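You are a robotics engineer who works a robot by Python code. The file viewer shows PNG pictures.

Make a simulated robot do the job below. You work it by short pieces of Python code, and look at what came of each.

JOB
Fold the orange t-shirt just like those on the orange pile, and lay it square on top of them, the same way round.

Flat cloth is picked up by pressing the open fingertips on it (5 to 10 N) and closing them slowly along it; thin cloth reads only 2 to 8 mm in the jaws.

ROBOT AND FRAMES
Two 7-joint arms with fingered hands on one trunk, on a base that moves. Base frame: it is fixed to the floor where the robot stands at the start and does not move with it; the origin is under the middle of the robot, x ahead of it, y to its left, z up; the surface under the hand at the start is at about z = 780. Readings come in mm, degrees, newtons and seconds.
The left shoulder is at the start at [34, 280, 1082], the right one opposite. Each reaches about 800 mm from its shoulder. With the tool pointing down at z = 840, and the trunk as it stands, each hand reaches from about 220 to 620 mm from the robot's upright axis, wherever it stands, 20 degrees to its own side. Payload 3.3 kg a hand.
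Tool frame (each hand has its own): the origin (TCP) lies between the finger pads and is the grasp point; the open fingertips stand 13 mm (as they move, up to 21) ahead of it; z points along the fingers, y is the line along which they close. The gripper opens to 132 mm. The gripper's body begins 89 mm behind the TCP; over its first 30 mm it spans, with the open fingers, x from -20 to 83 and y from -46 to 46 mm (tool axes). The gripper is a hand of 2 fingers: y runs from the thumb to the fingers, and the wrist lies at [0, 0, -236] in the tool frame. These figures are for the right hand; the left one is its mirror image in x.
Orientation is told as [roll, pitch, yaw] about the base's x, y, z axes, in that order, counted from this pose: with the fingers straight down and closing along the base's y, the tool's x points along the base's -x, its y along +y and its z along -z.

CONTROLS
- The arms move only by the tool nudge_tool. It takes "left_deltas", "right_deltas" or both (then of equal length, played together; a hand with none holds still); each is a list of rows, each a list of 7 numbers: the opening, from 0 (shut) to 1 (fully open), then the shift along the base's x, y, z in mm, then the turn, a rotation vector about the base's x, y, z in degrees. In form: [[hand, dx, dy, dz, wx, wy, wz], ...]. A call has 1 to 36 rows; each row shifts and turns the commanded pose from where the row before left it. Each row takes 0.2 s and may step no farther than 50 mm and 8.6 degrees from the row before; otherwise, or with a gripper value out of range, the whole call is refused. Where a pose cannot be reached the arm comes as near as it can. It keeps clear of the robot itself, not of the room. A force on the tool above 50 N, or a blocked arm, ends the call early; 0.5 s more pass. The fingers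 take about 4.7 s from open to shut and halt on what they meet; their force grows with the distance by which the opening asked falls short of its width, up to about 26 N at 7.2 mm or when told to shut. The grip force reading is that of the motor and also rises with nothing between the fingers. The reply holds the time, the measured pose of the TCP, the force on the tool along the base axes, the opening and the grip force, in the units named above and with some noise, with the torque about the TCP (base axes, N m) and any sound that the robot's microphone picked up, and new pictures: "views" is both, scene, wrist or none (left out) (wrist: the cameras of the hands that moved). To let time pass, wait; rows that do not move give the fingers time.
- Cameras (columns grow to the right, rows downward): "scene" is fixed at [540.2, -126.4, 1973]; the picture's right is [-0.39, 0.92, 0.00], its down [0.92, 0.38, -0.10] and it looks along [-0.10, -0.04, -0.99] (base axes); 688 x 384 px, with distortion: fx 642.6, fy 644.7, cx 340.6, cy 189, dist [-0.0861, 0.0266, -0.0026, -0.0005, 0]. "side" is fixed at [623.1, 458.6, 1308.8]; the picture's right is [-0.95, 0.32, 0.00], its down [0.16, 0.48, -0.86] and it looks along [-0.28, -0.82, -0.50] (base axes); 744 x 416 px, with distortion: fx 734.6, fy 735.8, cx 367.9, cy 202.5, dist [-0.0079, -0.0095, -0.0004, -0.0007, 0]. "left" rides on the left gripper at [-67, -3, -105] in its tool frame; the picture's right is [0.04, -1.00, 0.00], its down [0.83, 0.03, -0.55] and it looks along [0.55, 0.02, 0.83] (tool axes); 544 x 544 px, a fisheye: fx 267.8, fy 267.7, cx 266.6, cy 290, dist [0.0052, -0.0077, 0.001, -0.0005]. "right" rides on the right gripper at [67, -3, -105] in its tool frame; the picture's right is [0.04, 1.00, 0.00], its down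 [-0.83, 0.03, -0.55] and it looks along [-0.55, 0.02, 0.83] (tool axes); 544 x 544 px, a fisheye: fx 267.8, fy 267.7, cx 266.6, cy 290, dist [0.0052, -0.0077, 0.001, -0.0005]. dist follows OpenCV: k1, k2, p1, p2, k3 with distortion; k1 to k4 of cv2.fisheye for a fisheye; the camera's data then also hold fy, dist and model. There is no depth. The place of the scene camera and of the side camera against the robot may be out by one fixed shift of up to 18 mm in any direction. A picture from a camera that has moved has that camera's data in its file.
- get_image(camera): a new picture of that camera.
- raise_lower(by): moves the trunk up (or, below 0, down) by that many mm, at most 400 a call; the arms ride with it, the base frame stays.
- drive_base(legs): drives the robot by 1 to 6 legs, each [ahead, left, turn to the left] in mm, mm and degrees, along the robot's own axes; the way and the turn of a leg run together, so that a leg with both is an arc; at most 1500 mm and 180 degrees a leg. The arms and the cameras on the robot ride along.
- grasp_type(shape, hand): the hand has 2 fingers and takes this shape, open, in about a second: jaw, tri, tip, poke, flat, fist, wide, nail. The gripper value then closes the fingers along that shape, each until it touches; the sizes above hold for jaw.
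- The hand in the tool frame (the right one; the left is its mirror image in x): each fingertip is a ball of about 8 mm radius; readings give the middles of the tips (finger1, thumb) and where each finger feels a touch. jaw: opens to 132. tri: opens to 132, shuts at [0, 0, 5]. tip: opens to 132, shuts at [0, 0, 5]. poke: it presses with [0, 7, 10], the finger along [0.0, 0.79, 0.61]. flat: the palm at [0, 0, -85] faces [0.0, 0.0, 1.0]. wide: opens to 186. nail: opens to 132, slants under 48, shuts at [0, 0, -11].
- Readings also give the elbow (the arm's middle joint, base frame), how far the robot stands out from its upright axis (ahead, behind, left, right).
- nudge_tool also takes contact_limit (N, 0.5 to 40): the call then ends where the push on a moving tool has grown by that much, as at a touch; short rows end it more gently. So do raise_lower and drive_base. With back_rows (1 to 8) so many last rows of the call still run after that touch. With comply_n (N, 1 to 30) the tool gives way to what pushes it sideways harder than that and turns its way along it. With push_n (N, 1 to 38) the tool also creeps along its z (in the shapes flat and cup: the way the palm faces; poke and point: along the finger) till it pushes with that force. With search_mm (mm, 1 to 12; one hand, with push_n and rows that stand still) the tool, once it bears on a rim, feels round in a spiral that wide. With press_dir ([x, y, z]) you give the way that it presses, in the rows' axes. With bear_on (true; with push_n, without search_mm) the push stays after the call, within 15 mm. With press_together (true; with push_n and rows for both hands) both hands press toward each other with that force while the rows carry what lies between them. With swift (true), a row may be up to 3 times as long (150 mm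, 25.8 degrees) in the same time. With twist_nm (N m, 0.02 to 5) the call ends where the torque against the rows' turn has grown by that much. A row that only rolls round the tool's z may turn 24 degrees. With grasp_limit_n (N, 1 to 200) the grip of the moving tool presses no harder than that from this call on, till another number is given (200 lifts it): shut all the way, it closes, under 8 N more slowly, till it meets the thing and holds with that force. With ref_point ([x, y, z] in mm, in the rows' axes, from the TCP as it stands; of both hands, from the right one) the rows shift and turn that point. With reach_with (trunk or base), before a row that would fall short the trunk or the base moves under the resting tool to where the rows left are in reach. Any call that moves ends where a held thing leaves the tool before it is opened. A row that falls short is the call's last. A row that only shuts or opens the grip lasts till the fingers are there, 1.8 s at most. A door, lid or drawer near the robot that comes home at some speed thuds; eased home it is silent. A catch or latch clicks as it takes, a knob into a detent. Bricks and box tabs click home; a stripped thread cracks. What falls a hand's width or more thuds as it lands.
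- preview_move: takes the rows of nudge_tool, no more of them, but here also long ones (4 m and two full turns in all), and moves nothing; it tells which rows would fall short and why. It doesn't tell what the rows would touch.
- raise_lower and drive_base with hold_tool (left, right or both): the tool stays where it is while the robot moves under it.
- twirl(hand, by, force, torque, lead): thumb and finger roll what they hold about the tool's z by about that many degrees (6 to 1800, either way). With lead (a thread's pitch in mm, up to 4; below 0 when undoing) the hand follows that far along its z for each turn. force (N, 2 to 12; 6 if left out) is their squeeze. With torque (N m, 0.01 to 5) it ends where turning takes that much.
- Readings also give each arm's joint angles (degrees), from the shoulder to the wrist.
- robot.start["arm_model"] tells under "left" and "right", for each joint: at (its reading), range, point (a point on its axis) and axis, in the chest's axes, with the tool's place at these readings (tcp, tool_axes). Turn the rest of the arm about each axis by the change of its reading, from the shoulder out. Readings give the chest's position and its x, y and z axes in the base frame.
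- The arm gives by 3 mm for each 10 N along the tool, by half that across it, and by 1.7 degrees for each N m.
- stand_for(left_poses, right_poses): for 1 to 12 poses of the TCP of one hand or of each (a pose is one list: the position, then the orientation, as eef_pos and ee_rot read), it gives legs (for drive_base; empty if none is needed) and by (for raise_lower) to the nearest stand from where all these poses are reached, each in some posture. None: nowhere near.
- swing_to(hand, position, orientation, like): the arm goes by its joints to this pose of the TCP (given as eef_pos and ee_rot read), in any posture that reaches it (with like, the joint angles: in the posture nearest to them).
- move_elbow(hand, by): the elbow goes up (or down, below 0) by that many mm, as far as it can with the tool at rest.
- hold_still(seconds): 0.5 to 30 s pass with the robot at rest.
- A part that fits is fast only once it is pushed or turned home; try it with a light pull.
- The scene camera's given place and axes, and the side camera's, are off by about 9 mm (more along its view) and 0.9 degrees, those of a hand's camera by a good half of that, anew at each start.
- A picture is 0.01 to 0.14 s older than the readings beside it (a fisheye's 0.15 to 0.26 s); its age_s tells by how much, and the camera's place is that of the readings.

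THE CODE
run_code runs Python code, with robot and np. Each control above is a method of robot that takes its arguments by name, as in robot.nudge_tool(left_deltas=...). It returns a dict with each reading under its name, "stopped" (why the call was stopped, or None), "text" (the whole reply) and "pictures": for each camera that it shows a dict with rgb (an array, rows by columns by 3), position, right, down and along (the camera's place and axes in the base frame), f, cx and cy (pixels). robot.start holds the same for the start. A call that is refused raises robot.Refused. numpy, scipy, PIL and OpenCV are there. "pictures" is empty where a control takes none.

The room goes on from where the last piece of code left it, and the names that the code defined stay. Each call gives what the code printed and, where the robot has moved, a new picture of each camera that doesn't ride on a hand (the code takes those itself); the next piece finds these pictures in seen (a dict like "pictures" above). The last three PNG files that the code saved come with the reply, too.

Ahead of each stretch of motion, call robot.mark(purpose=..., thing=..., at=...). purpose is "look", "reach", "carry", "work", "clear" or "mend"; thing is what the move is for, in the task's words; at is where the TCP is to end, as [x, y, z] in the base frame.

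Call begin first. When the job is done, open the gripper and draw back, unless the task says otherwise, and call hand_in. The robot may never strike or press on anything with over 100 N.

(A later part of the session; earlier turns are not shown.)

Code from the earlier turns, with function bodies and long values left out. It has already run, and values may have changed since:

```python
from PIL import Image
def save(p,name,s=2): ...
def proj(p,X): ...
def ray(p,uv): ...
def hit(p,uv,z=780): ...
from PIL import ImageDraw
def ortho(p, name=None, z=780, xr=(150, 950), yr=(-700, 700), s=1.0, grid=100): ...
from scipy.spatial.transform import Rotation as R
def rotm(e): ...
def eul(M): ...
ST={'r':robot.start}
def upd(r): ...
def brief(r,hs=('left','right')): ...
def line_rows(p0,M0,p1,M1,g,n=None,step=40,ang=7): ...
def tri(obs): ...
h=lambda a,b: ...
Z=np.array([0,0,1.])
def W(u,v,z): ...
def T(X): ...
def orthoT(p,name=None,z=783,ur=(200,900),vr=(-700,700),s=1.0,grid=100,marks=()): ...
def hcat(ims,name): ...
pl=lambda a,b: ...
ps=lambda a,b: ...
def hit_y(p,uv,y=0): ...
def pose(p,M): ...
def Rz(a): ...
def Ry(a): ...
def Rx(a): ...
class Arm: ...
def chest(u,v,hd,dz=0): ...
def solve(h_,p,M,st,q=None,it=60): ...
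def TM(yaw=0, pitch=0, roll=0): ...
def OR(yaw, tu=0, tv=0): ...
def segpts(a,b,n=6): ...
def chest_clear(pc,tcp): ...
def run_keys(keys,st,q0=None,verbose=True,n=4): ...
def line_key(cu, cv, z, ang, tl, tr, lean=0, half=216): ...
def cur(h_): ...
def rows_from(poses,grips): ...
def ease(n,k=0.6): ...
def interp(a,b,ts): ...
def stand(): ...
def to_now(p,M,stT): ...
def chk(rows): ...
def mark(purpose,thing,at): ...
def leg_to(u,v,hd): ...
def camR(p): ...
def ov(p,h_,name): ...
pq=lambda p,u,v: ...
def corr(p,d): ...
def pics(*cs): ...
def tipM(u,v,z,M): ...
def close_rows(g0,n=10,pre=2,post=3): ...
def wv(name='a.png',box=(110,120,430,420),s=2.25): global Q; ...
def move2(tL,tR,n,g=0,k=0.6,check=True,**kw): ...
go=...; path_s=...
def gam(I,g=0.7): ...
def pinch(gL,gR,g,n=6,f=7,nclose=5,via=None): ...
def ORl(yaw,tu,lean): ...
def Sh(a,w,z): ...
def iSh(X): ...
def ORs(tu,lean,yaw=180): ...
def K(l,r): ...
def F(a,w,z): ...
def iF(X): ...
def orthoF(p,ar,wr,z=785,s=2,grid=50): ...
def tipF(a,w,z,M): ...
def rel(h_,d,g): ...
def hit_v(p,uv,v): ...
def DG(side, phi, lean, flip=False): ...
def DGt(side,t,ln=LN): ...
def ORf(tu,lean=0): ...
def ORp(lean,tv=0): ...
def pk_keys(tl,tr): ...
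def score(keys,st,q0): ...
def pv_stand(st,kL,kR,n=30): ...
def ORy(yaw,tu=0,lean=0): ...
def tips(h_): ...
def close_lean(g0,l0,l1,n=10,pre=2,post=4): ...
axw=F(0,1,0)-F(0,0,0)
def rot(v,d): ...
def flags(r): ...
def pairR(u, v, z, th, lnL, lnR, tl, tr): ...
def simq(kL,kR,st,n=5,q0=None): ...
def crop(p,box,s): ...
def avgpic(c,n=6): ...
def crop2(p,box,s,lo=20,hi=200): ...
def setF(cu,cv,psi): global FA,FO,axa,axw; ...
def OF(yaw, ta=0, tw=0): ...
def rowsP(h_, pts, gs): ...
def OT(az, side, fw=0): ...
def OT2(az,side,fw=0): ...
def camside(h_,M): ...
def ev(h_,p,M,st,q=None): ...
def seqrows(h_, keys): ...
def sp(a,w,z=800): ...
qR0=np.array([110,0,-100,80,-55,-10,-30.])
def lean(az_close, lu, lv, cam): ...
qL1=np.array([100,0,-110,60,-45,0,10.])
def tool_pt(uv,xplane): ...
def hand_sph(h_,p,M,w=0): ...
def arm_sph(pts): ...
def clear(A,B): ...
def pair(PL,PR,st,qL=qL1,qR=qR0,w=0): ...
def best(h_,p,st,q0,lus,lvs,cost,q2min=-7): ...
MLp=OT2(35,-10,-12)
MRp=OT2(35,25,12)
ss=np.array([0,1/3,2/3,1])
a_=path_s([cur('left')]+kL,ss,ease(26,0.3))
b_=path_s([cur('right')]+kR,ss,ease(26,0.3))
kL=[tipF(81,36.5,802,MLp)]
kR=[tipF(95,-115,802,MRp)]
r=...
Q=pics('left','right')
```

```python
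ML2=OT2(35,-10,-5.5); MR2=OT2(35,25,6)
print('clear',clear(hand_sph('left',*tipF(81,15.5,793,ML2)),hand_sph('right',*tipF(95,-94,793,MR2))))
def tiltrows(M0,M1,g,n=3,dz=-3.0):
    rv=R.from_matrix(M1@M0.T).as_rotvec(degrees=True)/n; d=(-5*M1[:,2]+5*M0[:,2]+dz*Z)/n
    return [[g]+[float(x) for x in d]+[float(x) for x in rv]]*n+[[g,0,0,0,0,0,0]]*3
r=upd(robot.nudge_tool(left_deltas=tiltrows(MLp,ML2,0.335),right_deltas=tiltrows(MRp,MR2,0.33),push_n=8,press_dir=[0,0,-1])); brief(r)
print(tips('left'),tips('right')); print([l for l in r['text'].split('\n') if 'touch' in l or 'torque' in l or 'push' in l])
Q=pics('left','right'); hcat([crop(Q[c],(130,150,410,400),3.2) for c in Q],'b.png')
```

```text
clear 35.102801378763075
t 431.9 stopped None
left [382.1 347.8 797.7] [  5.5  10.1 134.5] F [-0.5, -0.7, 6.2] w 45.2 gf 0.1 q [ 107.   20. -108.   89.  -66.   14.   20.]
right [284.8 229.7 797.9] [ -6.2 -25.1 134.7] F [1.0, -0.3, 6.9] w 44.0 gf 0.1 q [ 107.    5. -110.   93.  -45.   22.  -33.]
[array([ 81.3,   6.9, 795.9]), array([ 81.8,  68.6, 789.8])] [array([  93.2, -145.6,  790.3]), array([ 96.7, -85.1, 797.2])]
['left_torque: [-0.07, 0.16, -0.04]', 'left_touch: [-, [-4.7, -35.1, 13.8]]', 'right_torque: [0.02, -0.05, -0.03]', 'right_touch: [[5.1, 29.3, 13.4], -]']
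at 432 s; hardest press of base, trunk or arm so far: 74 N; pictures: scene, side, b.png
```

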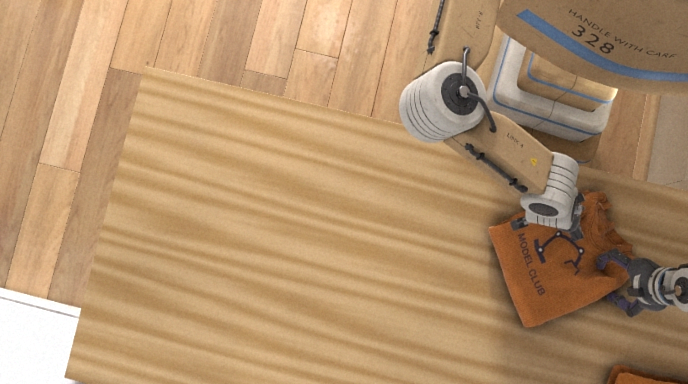

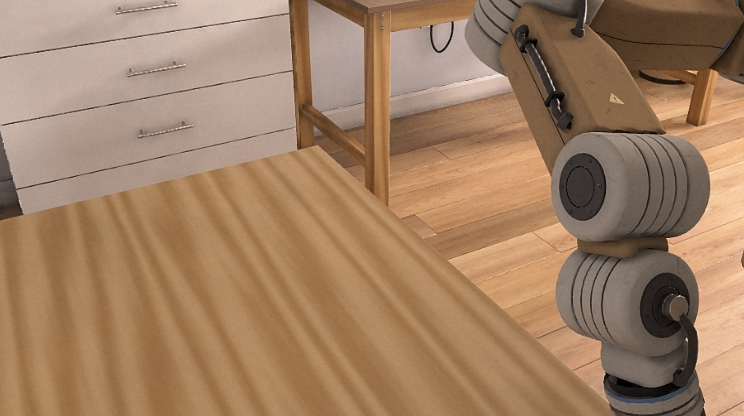

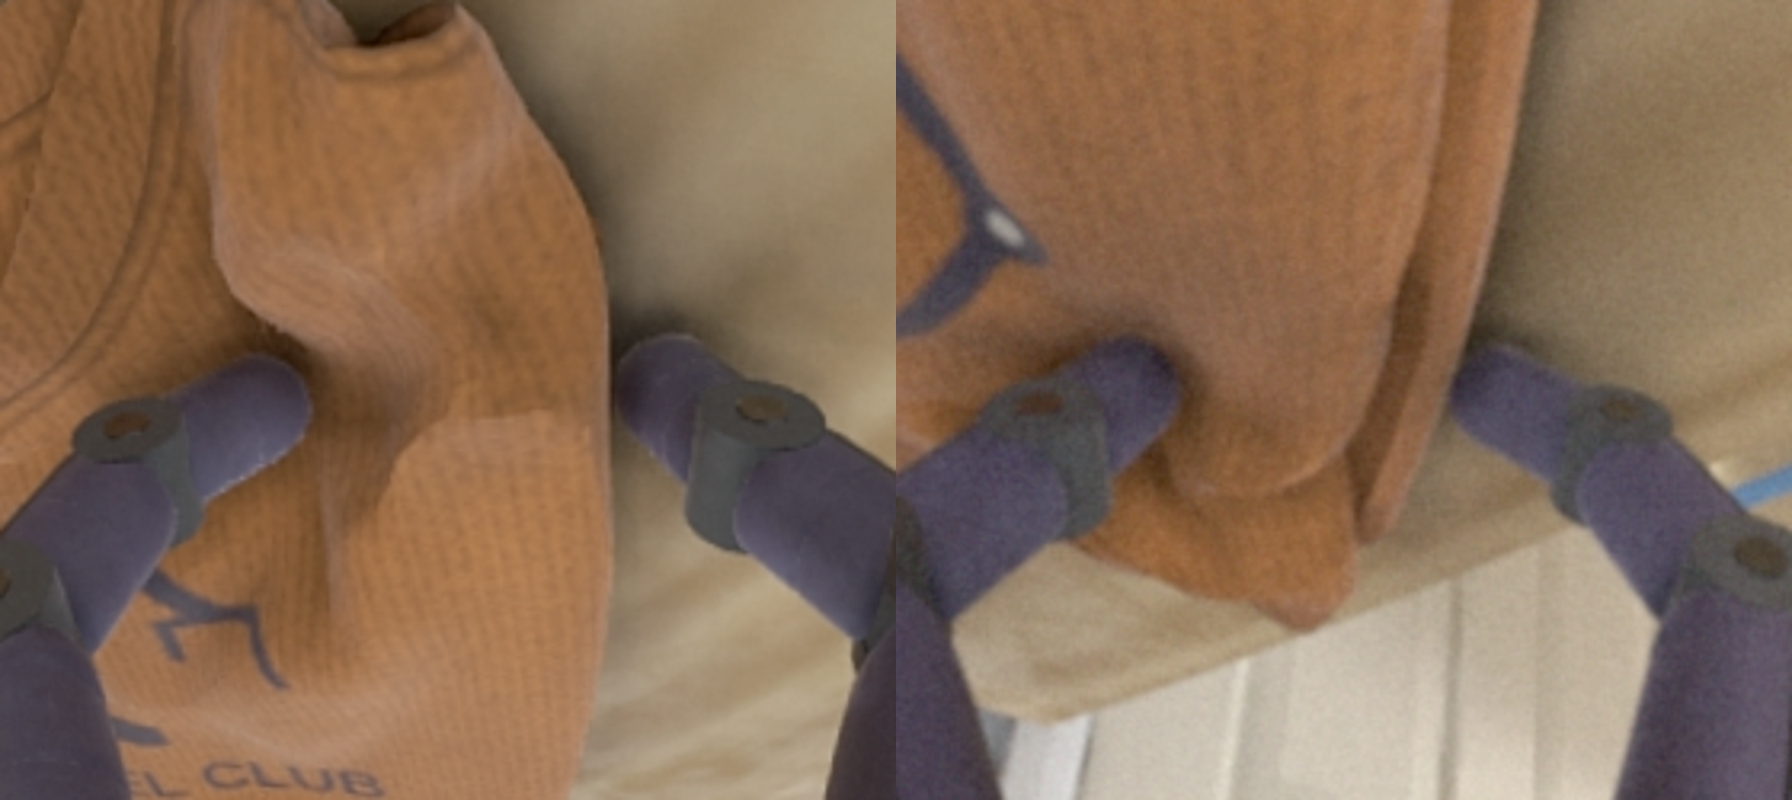

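```python
def pinchrows(g0,M0,M1,dw,n=12,post=4):
    rv=R.from_matrix(M1@M0.T).as_rotvec(degrees=True)/n; d=(axw*dw-5*M1[:,2]+5*M0[:,2])/n; d[2]=0
    return [[float(g)]+[float(x) for x in d]+[float(x) for x in rv] for g in np.linspace(g0,0,n+1)[1:]]+[[0,0,0,0,0,0,0]]*post
mark('work','orange t-shirt',tipF(81,18,794,MLp)[0])
r=upd(robot.nudge_tool(left_deltas=pinchrows(0.335,ML2,OT2(35,-10,-11),-19),right_deltas=pinchrows(0.33,MR2,OT2(35,25,11.5),19),push_n=8,press_dir=[0,0,-1])); brief(r); flags(r)
print(tips('left'),tips('right')); print([l for l in r['text'].split('\n') if 'torque' in l or 'push' in l])
Q=pics('left','right'); hcat([crop(Q[c],(110,110,430,410),2.8) for c in Q],'b.png')
```

```text
t 435.3 stopped None
left [369.6 335.3 794.7] [ 10.9  10.1 134.8] F [1.9, 2.1, 7.8] w 16.8 gf 26.3 q [ 105.   21. -106.   88.  -65.   18.   18.]
right [297.8 242.6 795.8] [-11.9 -25.  134.7] F [-2.0, -2.3, 7.7] w 16.2 gf 26.4 q [ 106.    6. -110.   95.  -43.   16.  -32.]
['hardest press of base, trunk or arm so far: 74 N', 'stops so far: 1']
[array([ 80.8,  11.1, 794.9]), array([ 81.3,  29.8, 791.8])] [array([  94.9, -105.8,  792.3]), array([ 96.7, -86. , 796. ])]
['left_torque: [0.02, 0.09, -0.02]', 'right_torque: [0.11, -0.1, -0.03]']
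at 435 s; hardest press of base, trunk or arm so far: 74 N; pictures: scene, side, b.png
```

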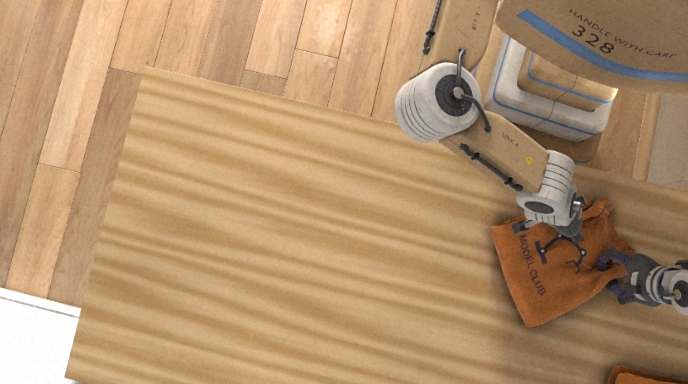

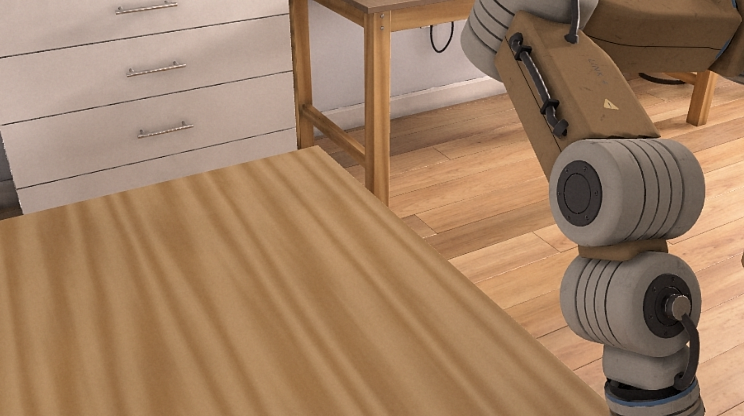

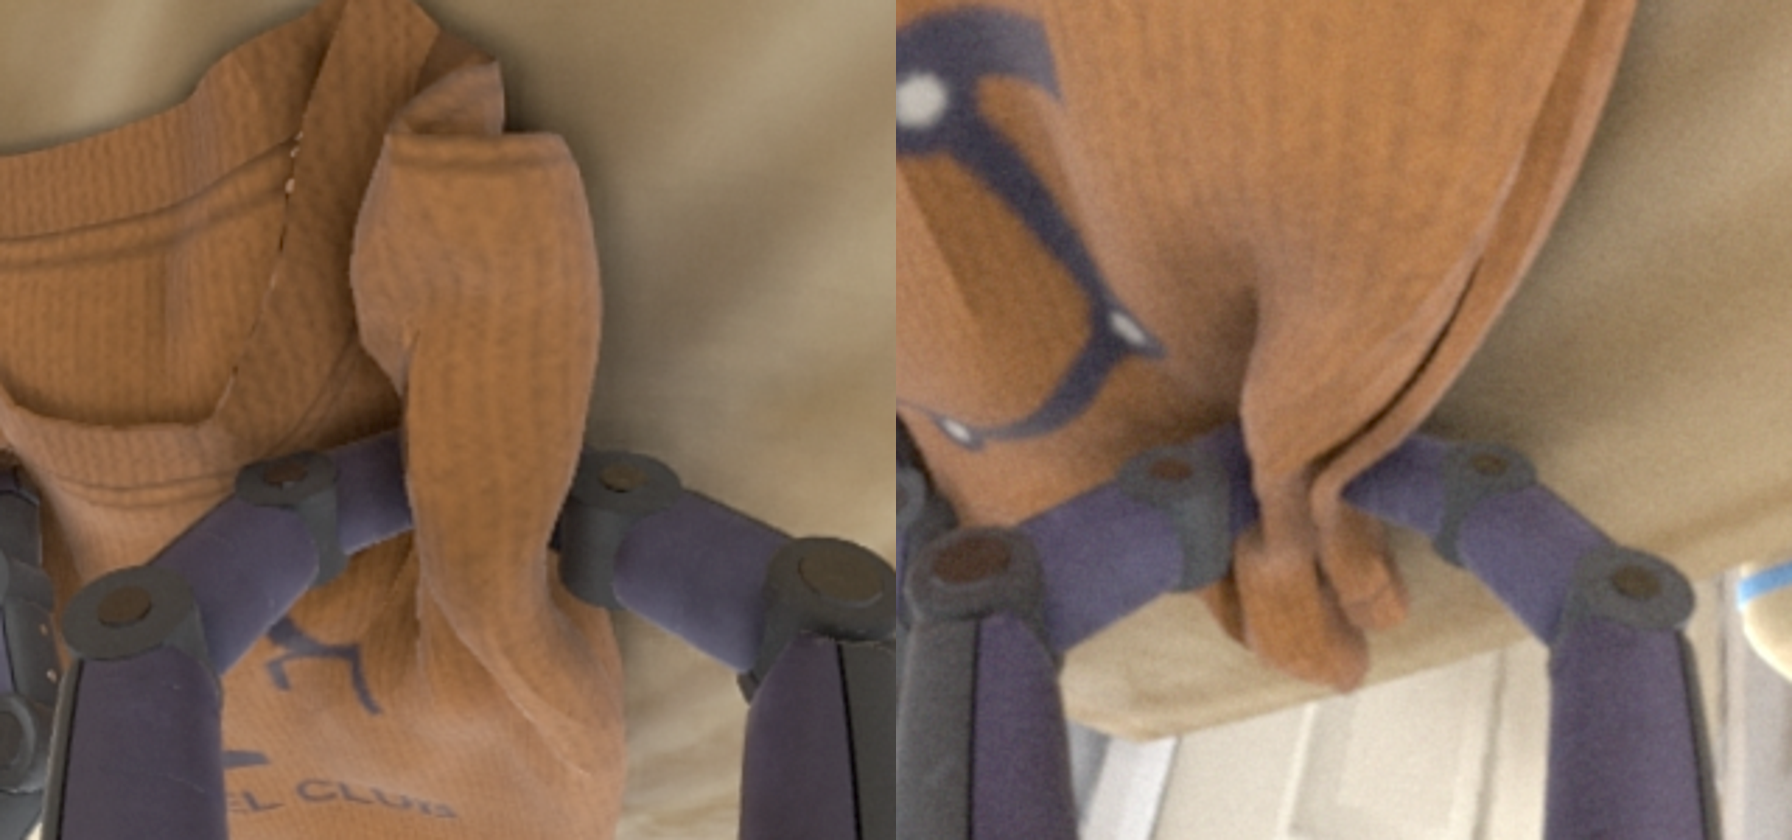

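```python
print(iF(cur('left')[0]),iF(cur('right')[0]))
kL=[(F(82,19,820),OT2(35,-10,-9)),(F(92,19,860),OT2(35,-12,-4))]
kR=[(F(99,-96,820),OT2(35,25,11)),(F(107,-96,854),OT2(35,24,11))]
mark('carry','orange t-shirt',W(740,490,850))
r=go(kL,kR,7,g=0)
if r:
    flags(r); P=pics('scene'); Q=pics('left','right')
    hcat([gam(Image.fromarray(Q[c]['rgb']).resize((816,816))) for c in Q],'b.png')
    orthoF(P['scene'],(-60,360),(-220,200),800,2.4).save('c.png')
```

```text
[ 80.97570885  19.04970479 794.7       ] [ 96.56593411 -97.16335333 795.8       ]
t 437.2 stopped None
left [376.1 327.  857. ] [  4.   11.7 134.6] F [0.5, 0.0, 0.1] w 8.2 gf 11.4 q [ 114.   20. -102.   93.  -71.   17.   26.]
right [306.2 235.8 850.9] [-10.9 -24.1 134.5] F [-0.3, -0.1, -0.4] w 11.6 gf 11.5 q [ 113.    7. -106.   95.  -48.   23.  -30.]
['hardest press of base, trunk or arm so far: 74 N', 'stops so far: 1']
at 437 s; hardest press of base, trunk or arm so far: 74 N; pictures: scene, side, b.png, c.png
```

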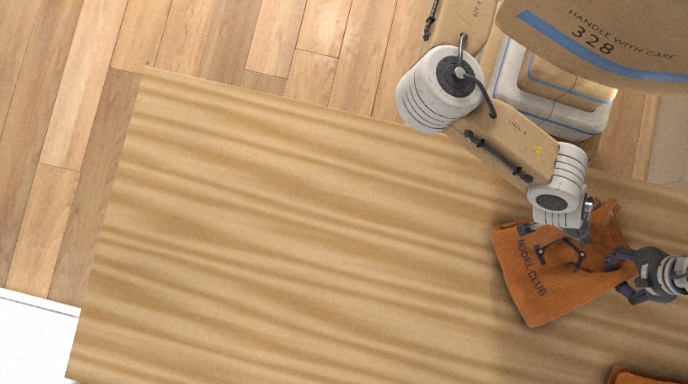

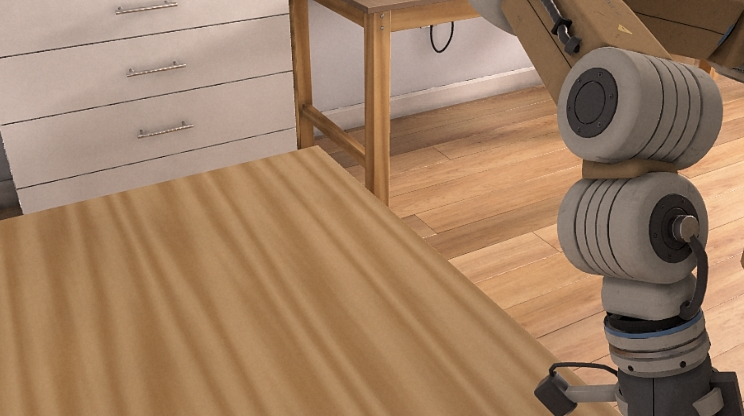

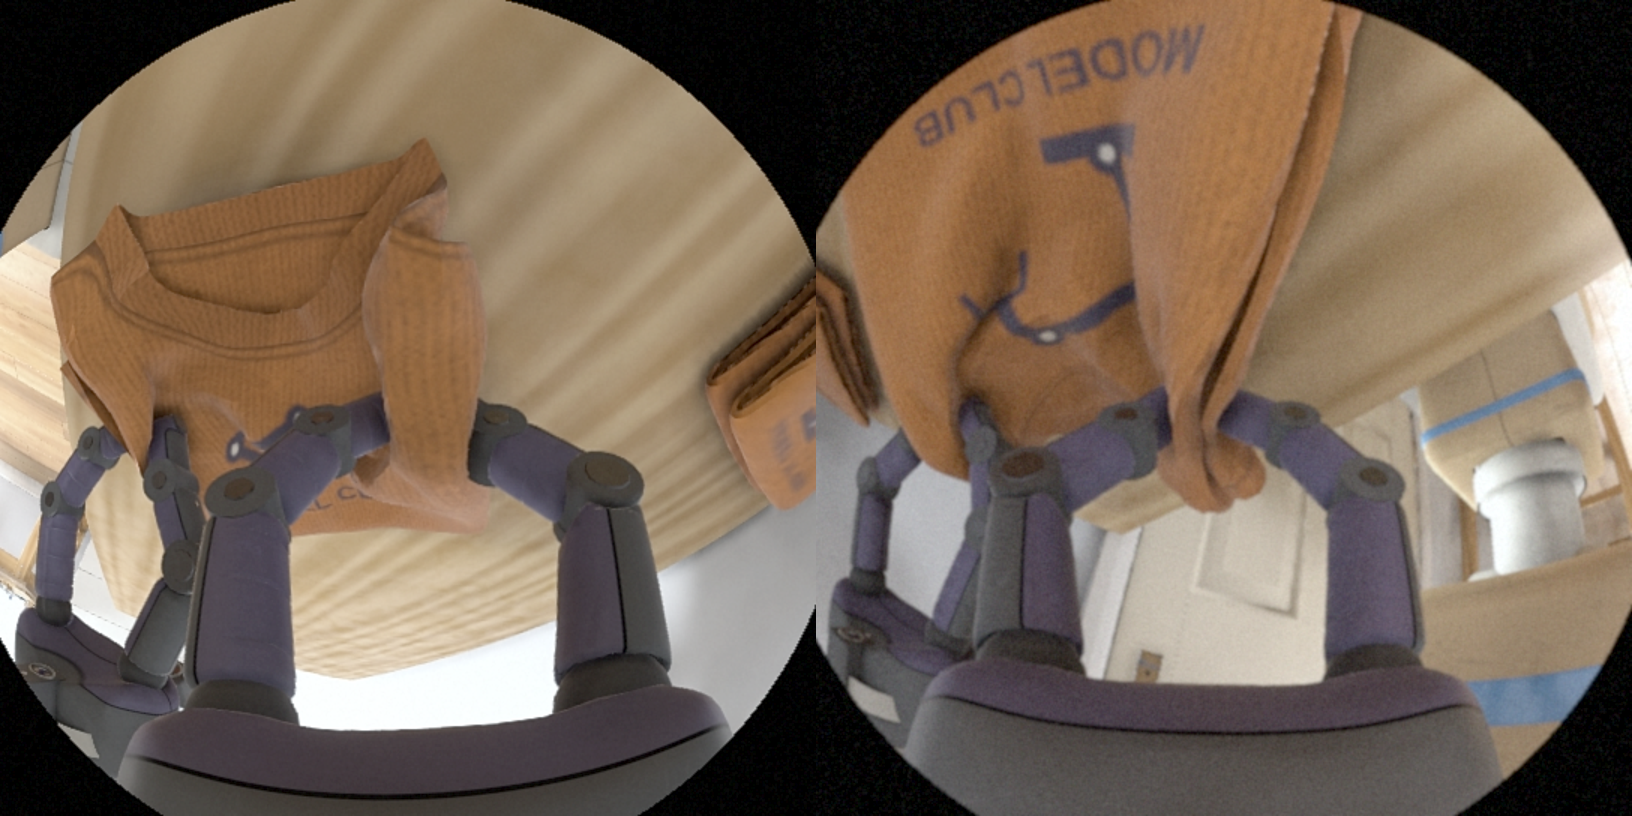

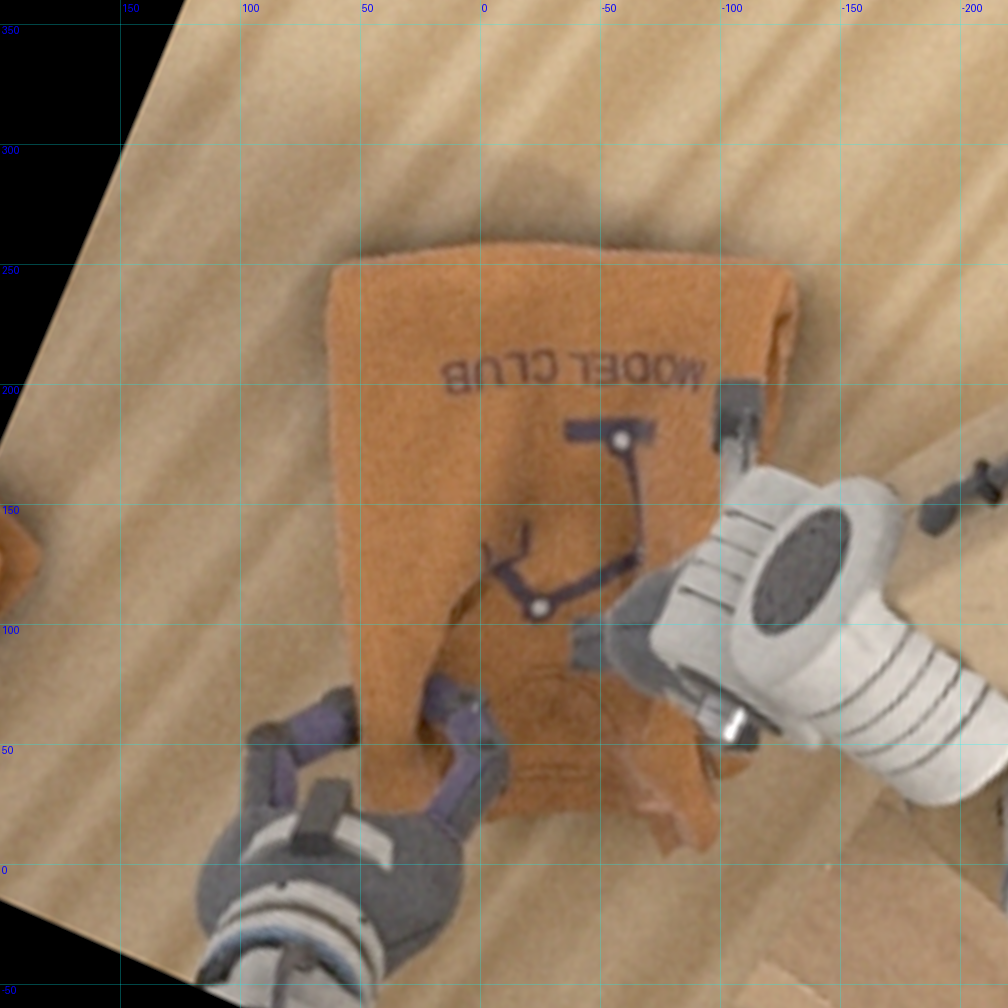

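```python
print(r['text'])
Q={c:avgpic(c,5) for c in ('left','right')}
hcat([crop(Q['left'],(170,120,400,380),3.6),crop(Q['right'],(0,170,200,380),4.4)],'a.png')
```

```text
time: 437.2
left_eef_pos: [376.1, 327.0, 857.0]
left_ee_rot: [4.0, 11.7, 134.6]
left_wrist_force: [0.5, 0.0, 0.1]
left_torque: [0.01, 0.1, -0.03]
left_grip_width: 8.2
left_grasp_force: 11.4
left_shape: jaw
left_fingertips: [[-0.4, 6.6, 2.9], [0.3, -12.2, 4.0]]
left_joint angles: [113.5, 19.6, -102.1, 93.1, -70.7, 16.7, 25.6]
left_elbow: [217.0, 547.0, 1169.0]
right_eef_pos: [306.2, 235.8, 850.9]
right_ee_rot: [-10.9, -24.1, 134.5]
right_wrist_force: [-0.3, -0.1, -0.4]
right_torque: [0.02, -0.04, -0.03]
right_grip_width: 11.6
right_grasp_force: 11.5
right_shape: jaw
right_fingertips: [[0.6, 8.9, 2.2], [-0.1, -12.5, 3.6]]
right_joint angles: [112.7, 7.1, -106.0, 94.6, -47.5, 22.9, -30.3]
right_elbow: [284.0, -90.0, 1166.0]
left joints allow a turn about the tool's z of: [210.0, -150.0]
right joints allow a turn about the tool's z of: [210.0, -160.0]
trunk travel left (down, up): [-363.0, 398.0]
robot x, y, heading: [-54.9, 170.7, 5.3]
stands out: [490.0, 290.0, 420.0, 350.0]
chest position: [-35.1, 172.4, 1079.8]
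chest axes: [[0.9933, 0.0878, -0.0747], [-0.0881, 0.9961, -0.0004], [0.0744, 0.007, 0.9972]]
hardest press of base, trunk or arm so far: 74 N
stops so far: 1
at 437 s; hardest press of base, trunk or arm so far: 74 N; pictures: a.png
```

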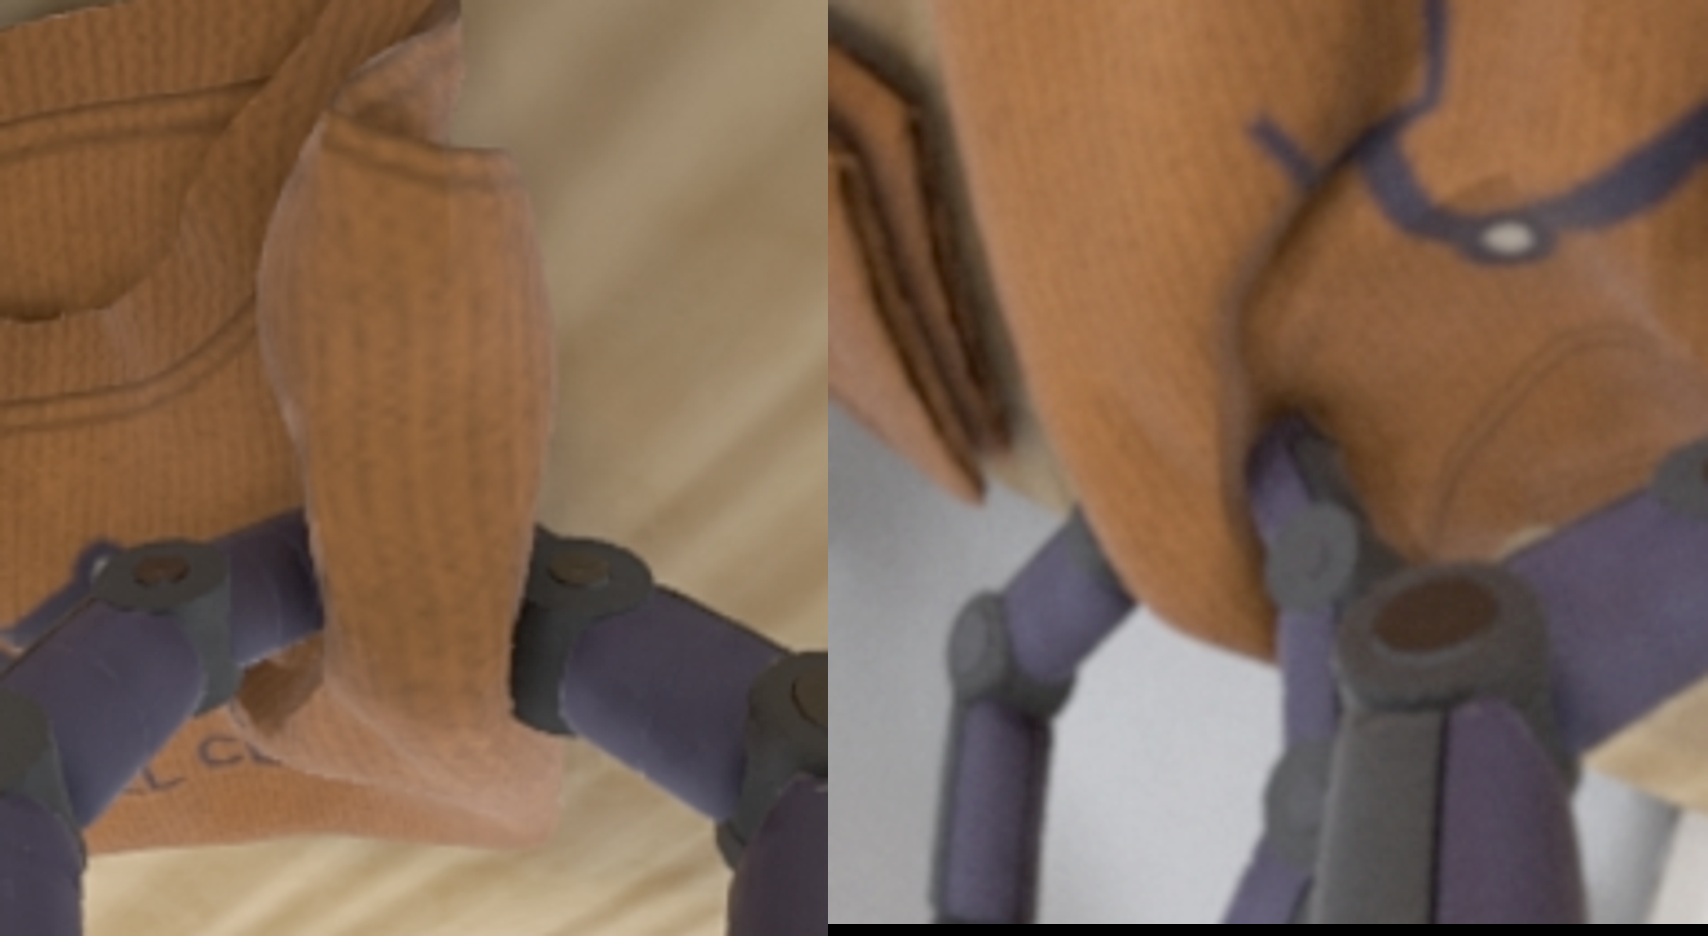

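```python
kL=[(F(140,19,920),OT2(35,-20,2))]
kR=[(F(149,-96,909),OT2(35,20,11))]
simq(kL,kR,stand()); print(clear(hand_sph('left',*kL[0]),hand_sph('right',*kR[0])))
r=go(kL,kR,7,g=0)
if r:
    flags(r); print(r['left_fingertips'],r['right_fingertips']); P=pics('scene'); Q=pics('left','right')
    hcat([gam(Image.fromarray(Q[c]['rgb']).resize((816,816))) for c in Q],'b.png')
    orthoF(P['scene'],(-60,360),(-220,200),800,2.4).save('c.png')
```

```text
l 1 [ 127.   14. -113.   92.  -56.   20.   34.] 0 0 elb [ 280.  478. 1229.]
r 1 [ 121.    9. -106.   90.  -53.   32.  -34.] 0 0 elb [ 248. -143. 1207.]
33.77321221786579
t 439.2 stopped None
left [411.7 293.3 919.7] [ -2.1  20.  134.3] F [0.3, 0.2, 0.1] w 7.7 gf 11.4 q [119.  16. -98.  91. -71.  13.  29.]
right [335.  205.  909.1] [-10.9 -19.9 134.9] F [-0.3, 0.2, -0.3] w 11.6 gf 12.0 q [ 122.    9. -105.   91.  -53.   32.  -34.]
['hardest press of base, trunk or arm so far: 74 N', 'stops so far: 1']
[[-0.4, 6.6, 2.9], [0.3, -12.2, 4.0]] [[0.6, 8.9, 2.2], [-0.1, -12.5, 3.6]]
at 439 s; hardest press of base, trunk or arm so far: 74 N; pictures: scene, side, b.png, c.png
```

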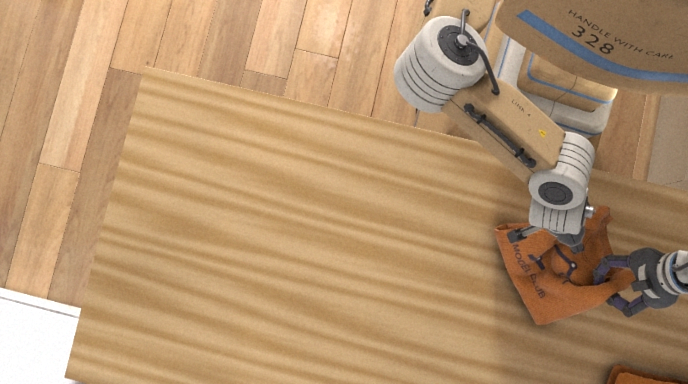

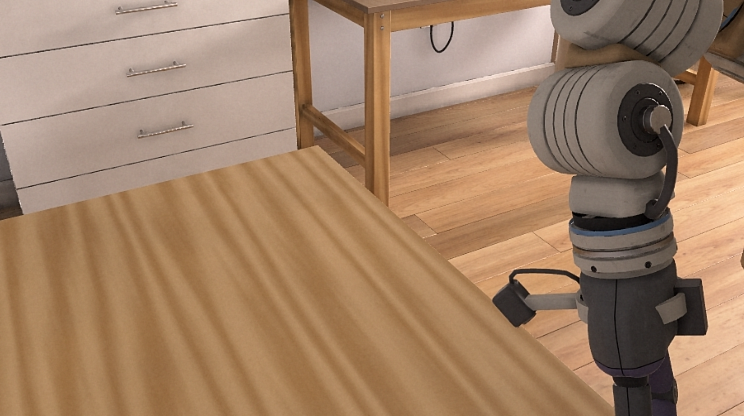

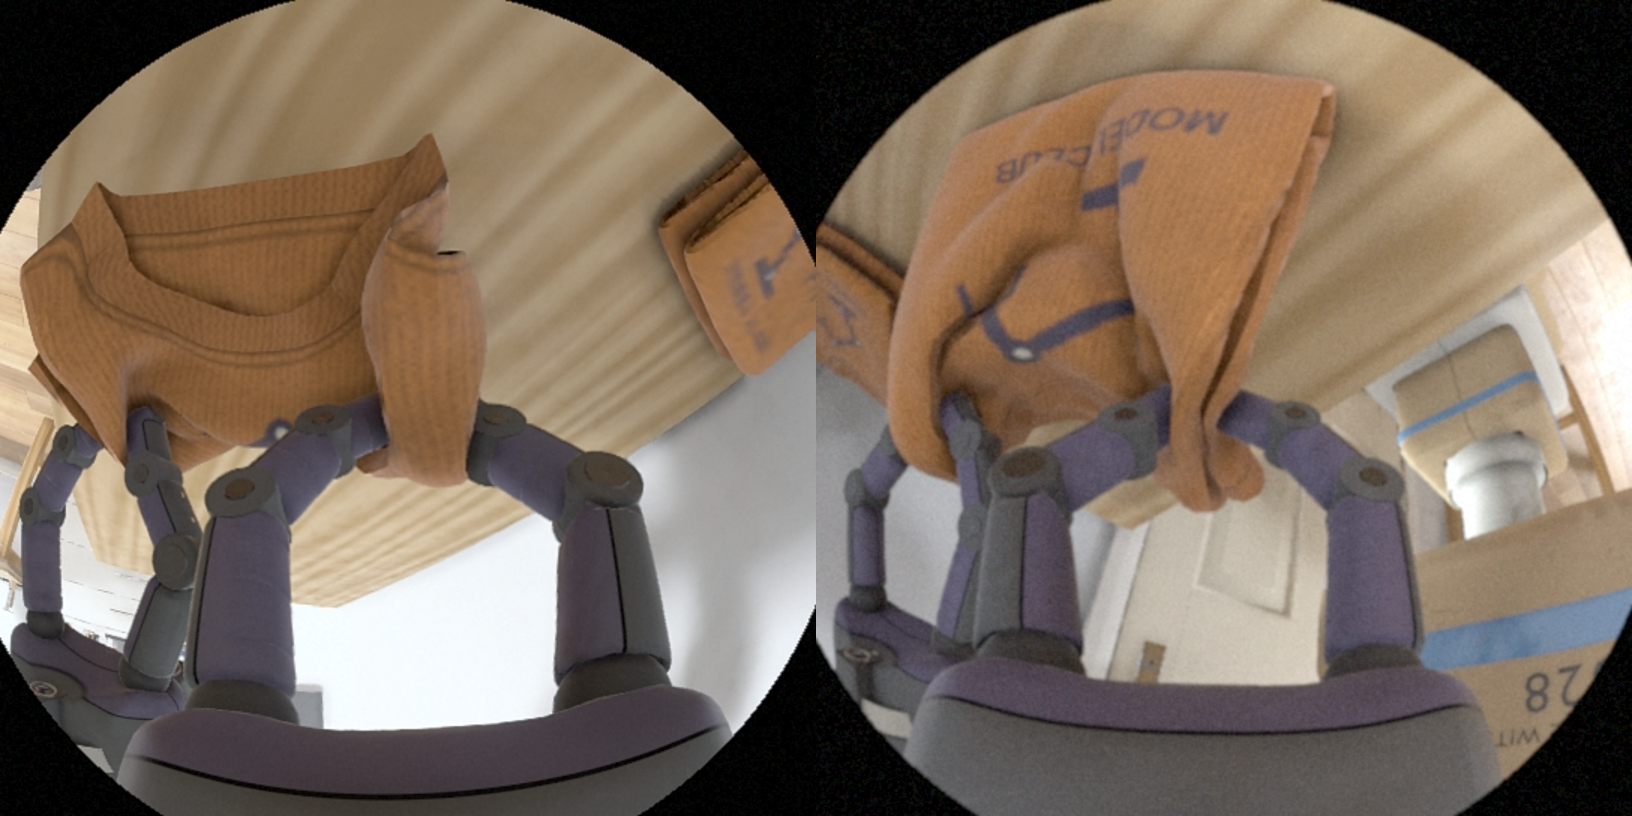

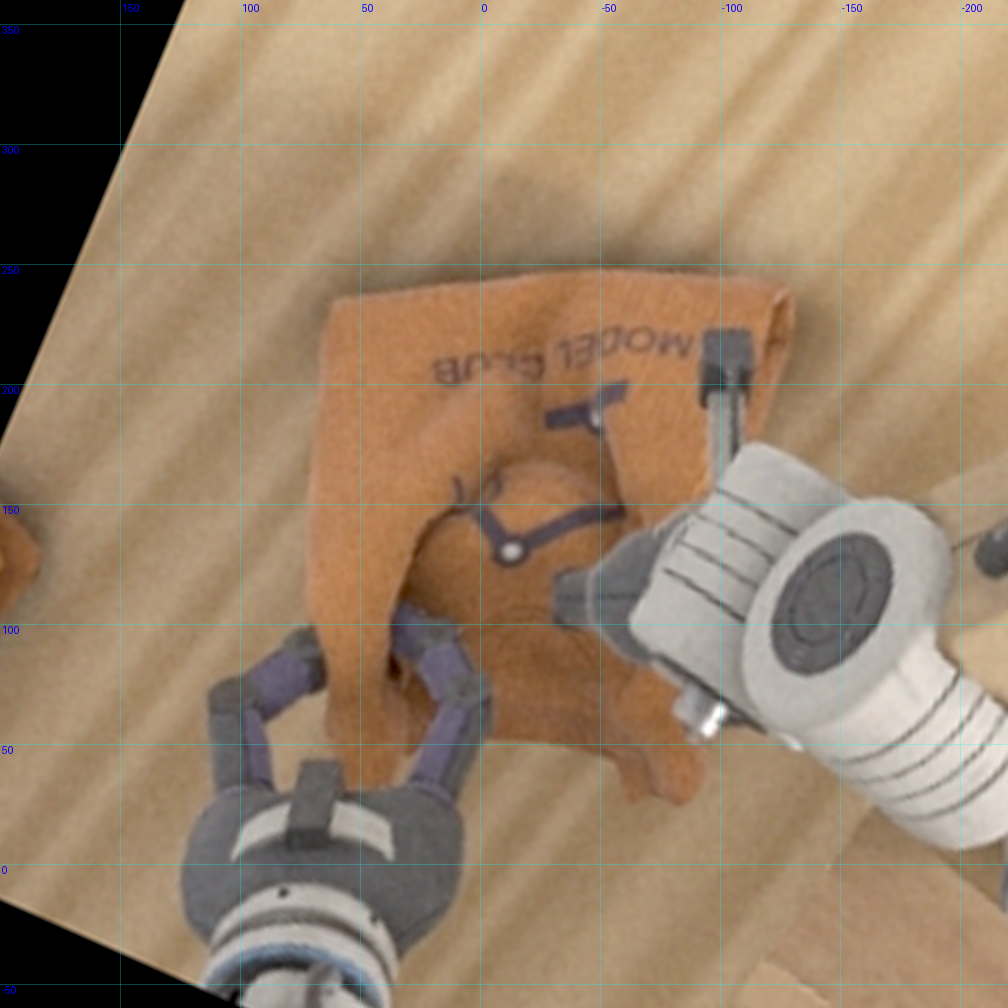

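```python
Q={c:avgpic(c,4) for c in ('left','right')}
hcat([orthoF(Q['left'],(-20,300),(-200,150),783,2.4),crop2(Q['left'],(220,70,350,340),3)],'a.png')
print(iF(Q['left']['position']))
# sides of the pinch from the right camera
crop(Q['right'],(20,30,380,360),3).save('b.png')
```

```text
[ 44.58557447  15.39747671 996.1003166 ]
at 439 s; hardest press of base, trunk or arm so far: 74 N; pictures: a.png, b.png
```

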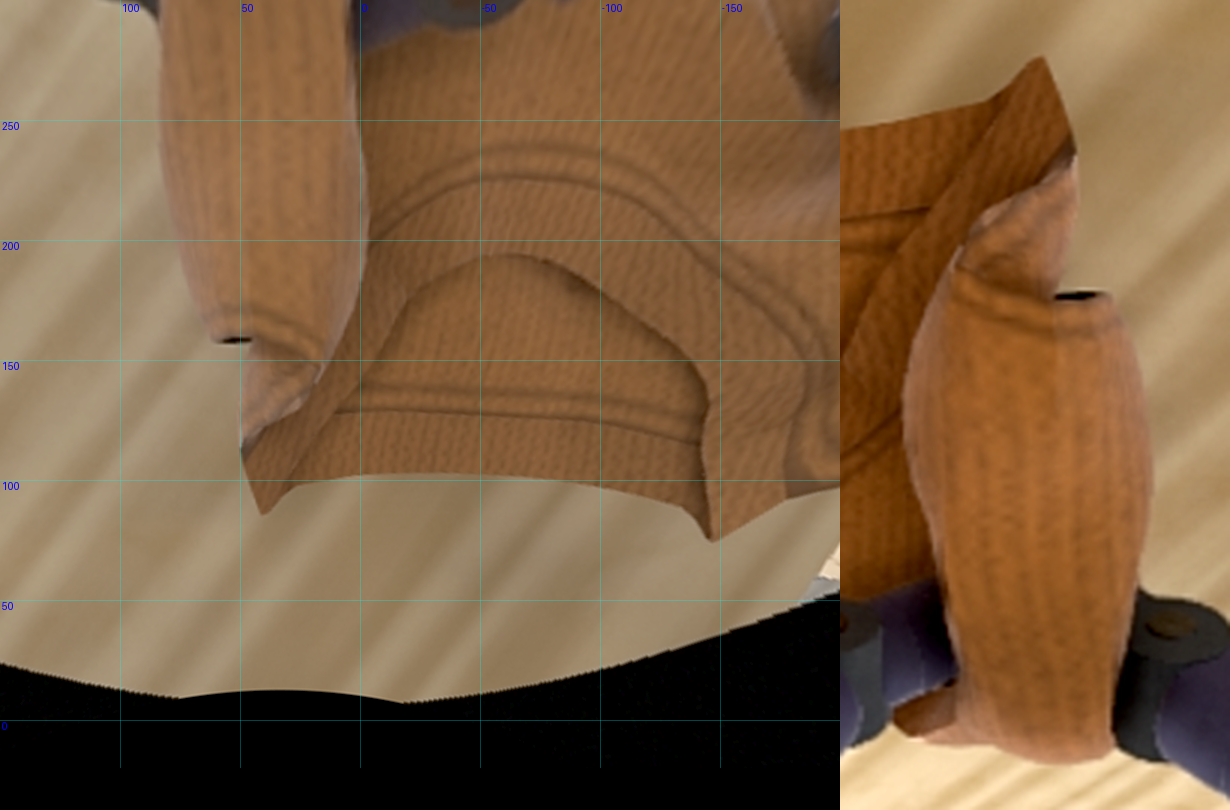

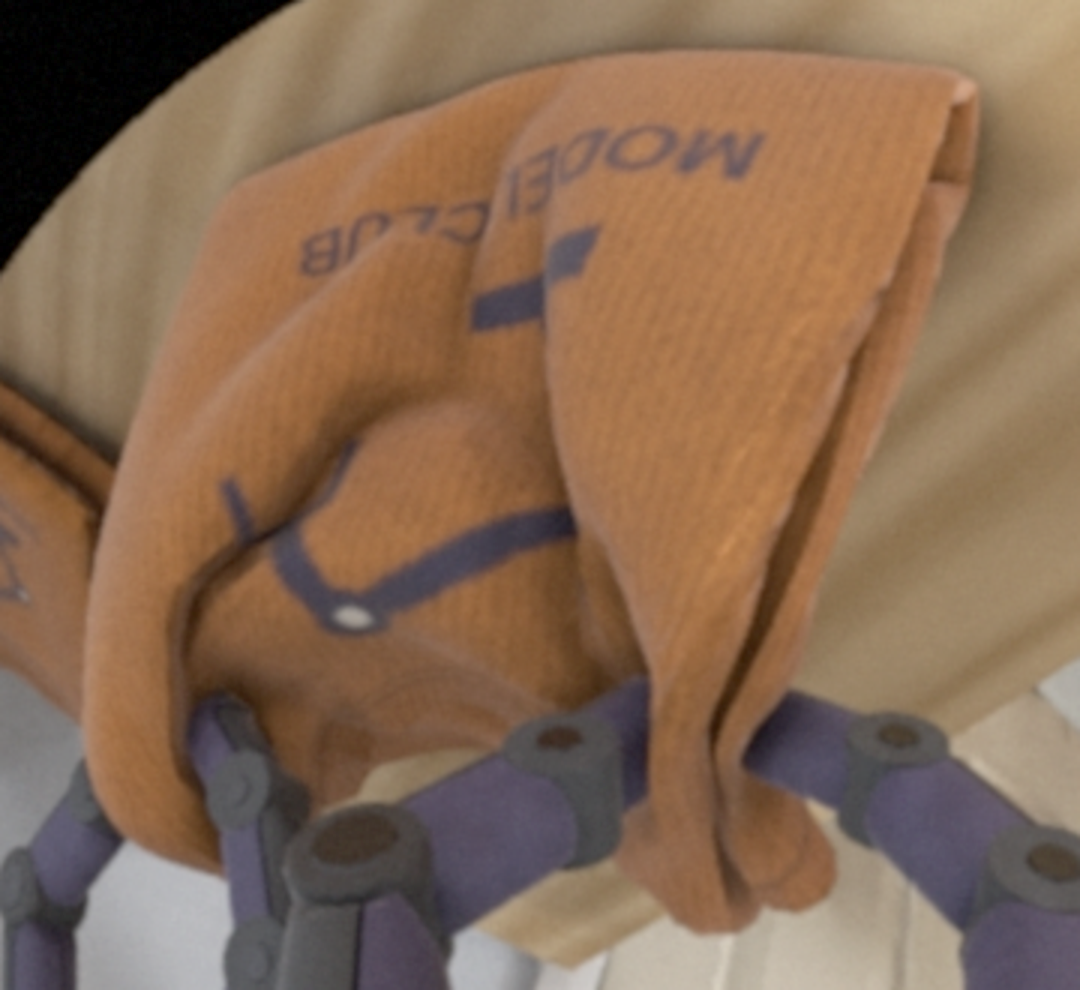

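```python
S=avgpic('scene',4)
x0,y0,h0=ST['r']['robot x, y, heading']
def RB(a,l,z): return np.array([x0,y0,0])+Rz(h0)@np.array([a,l,z])
def over(p,box,s):
    I=crop(p,box,s); D=ImageDraw.Draw(I)
    def ln(A,B,col):
        pts=[proj(p,A+(B-A)*t) for t in np.linspace(0,1,20)]; D.line([((q[0]-box[0]+.5)*s,(q[1]-box[1]+.5)*s) for q in pts],fill=col,width=1)
    for z,col in ((780,(255,0,0)),(700,(0,160,0))):
        c=[RB(115,-95,z),RB(115,95,z),RB(-100,95,z),RB(-100,-95,z)]
        for i in range(4): ln(c[i],c[(i+1)%4],col)
    return I
hcat([over(S,(440,0,688,200),3.5),over(Q['right'],(350,140,544,420),3.2)],'a.png')
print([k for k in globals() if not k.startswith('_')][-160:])
```

```text
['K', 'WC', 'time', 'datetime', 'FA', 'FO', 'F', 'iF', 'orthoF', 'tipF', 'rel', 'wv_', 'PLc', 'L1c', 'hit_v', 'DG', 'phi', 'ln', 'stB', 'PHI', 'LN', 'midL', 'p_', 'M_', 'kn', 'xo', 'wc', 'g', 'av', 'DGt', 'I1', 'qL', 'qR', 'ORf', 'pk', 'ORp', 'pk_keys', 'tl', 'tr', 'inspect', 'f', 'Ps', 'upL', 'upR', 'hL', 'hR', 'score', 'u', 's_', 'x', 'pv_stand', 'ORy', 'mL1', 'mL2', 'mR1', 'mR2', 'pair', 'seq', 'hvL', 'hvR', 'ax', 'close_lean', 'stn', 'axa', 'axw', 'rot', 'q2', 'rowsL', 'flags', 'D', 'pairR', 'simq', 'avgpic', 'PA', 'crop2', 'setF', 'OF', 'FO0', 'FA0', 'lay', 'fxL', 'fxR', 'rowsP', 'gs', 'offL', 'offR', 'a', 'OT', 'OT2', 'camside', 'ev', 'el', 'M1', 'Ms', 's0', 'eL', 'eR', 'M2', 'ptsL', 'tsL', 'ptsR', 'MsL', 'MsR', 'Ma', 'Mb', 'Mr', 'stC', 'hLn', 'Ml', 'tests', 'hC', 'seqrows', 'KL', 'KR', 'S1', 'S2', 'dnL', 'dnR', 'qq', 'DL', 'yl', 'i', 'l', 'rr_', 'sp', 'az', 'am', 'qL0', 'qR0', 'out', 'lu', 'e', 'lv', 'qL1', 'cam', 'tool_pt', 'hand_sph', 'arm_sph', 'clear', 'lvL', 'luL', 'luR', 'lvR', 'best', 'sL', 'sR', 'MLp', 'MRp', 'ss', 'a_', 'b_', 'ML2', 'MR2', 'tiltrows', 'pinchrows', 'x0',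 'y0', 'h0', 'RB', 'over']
at 439 s; hardest press of base, trunk or arm so far: 74 N; pictures: a.png
```

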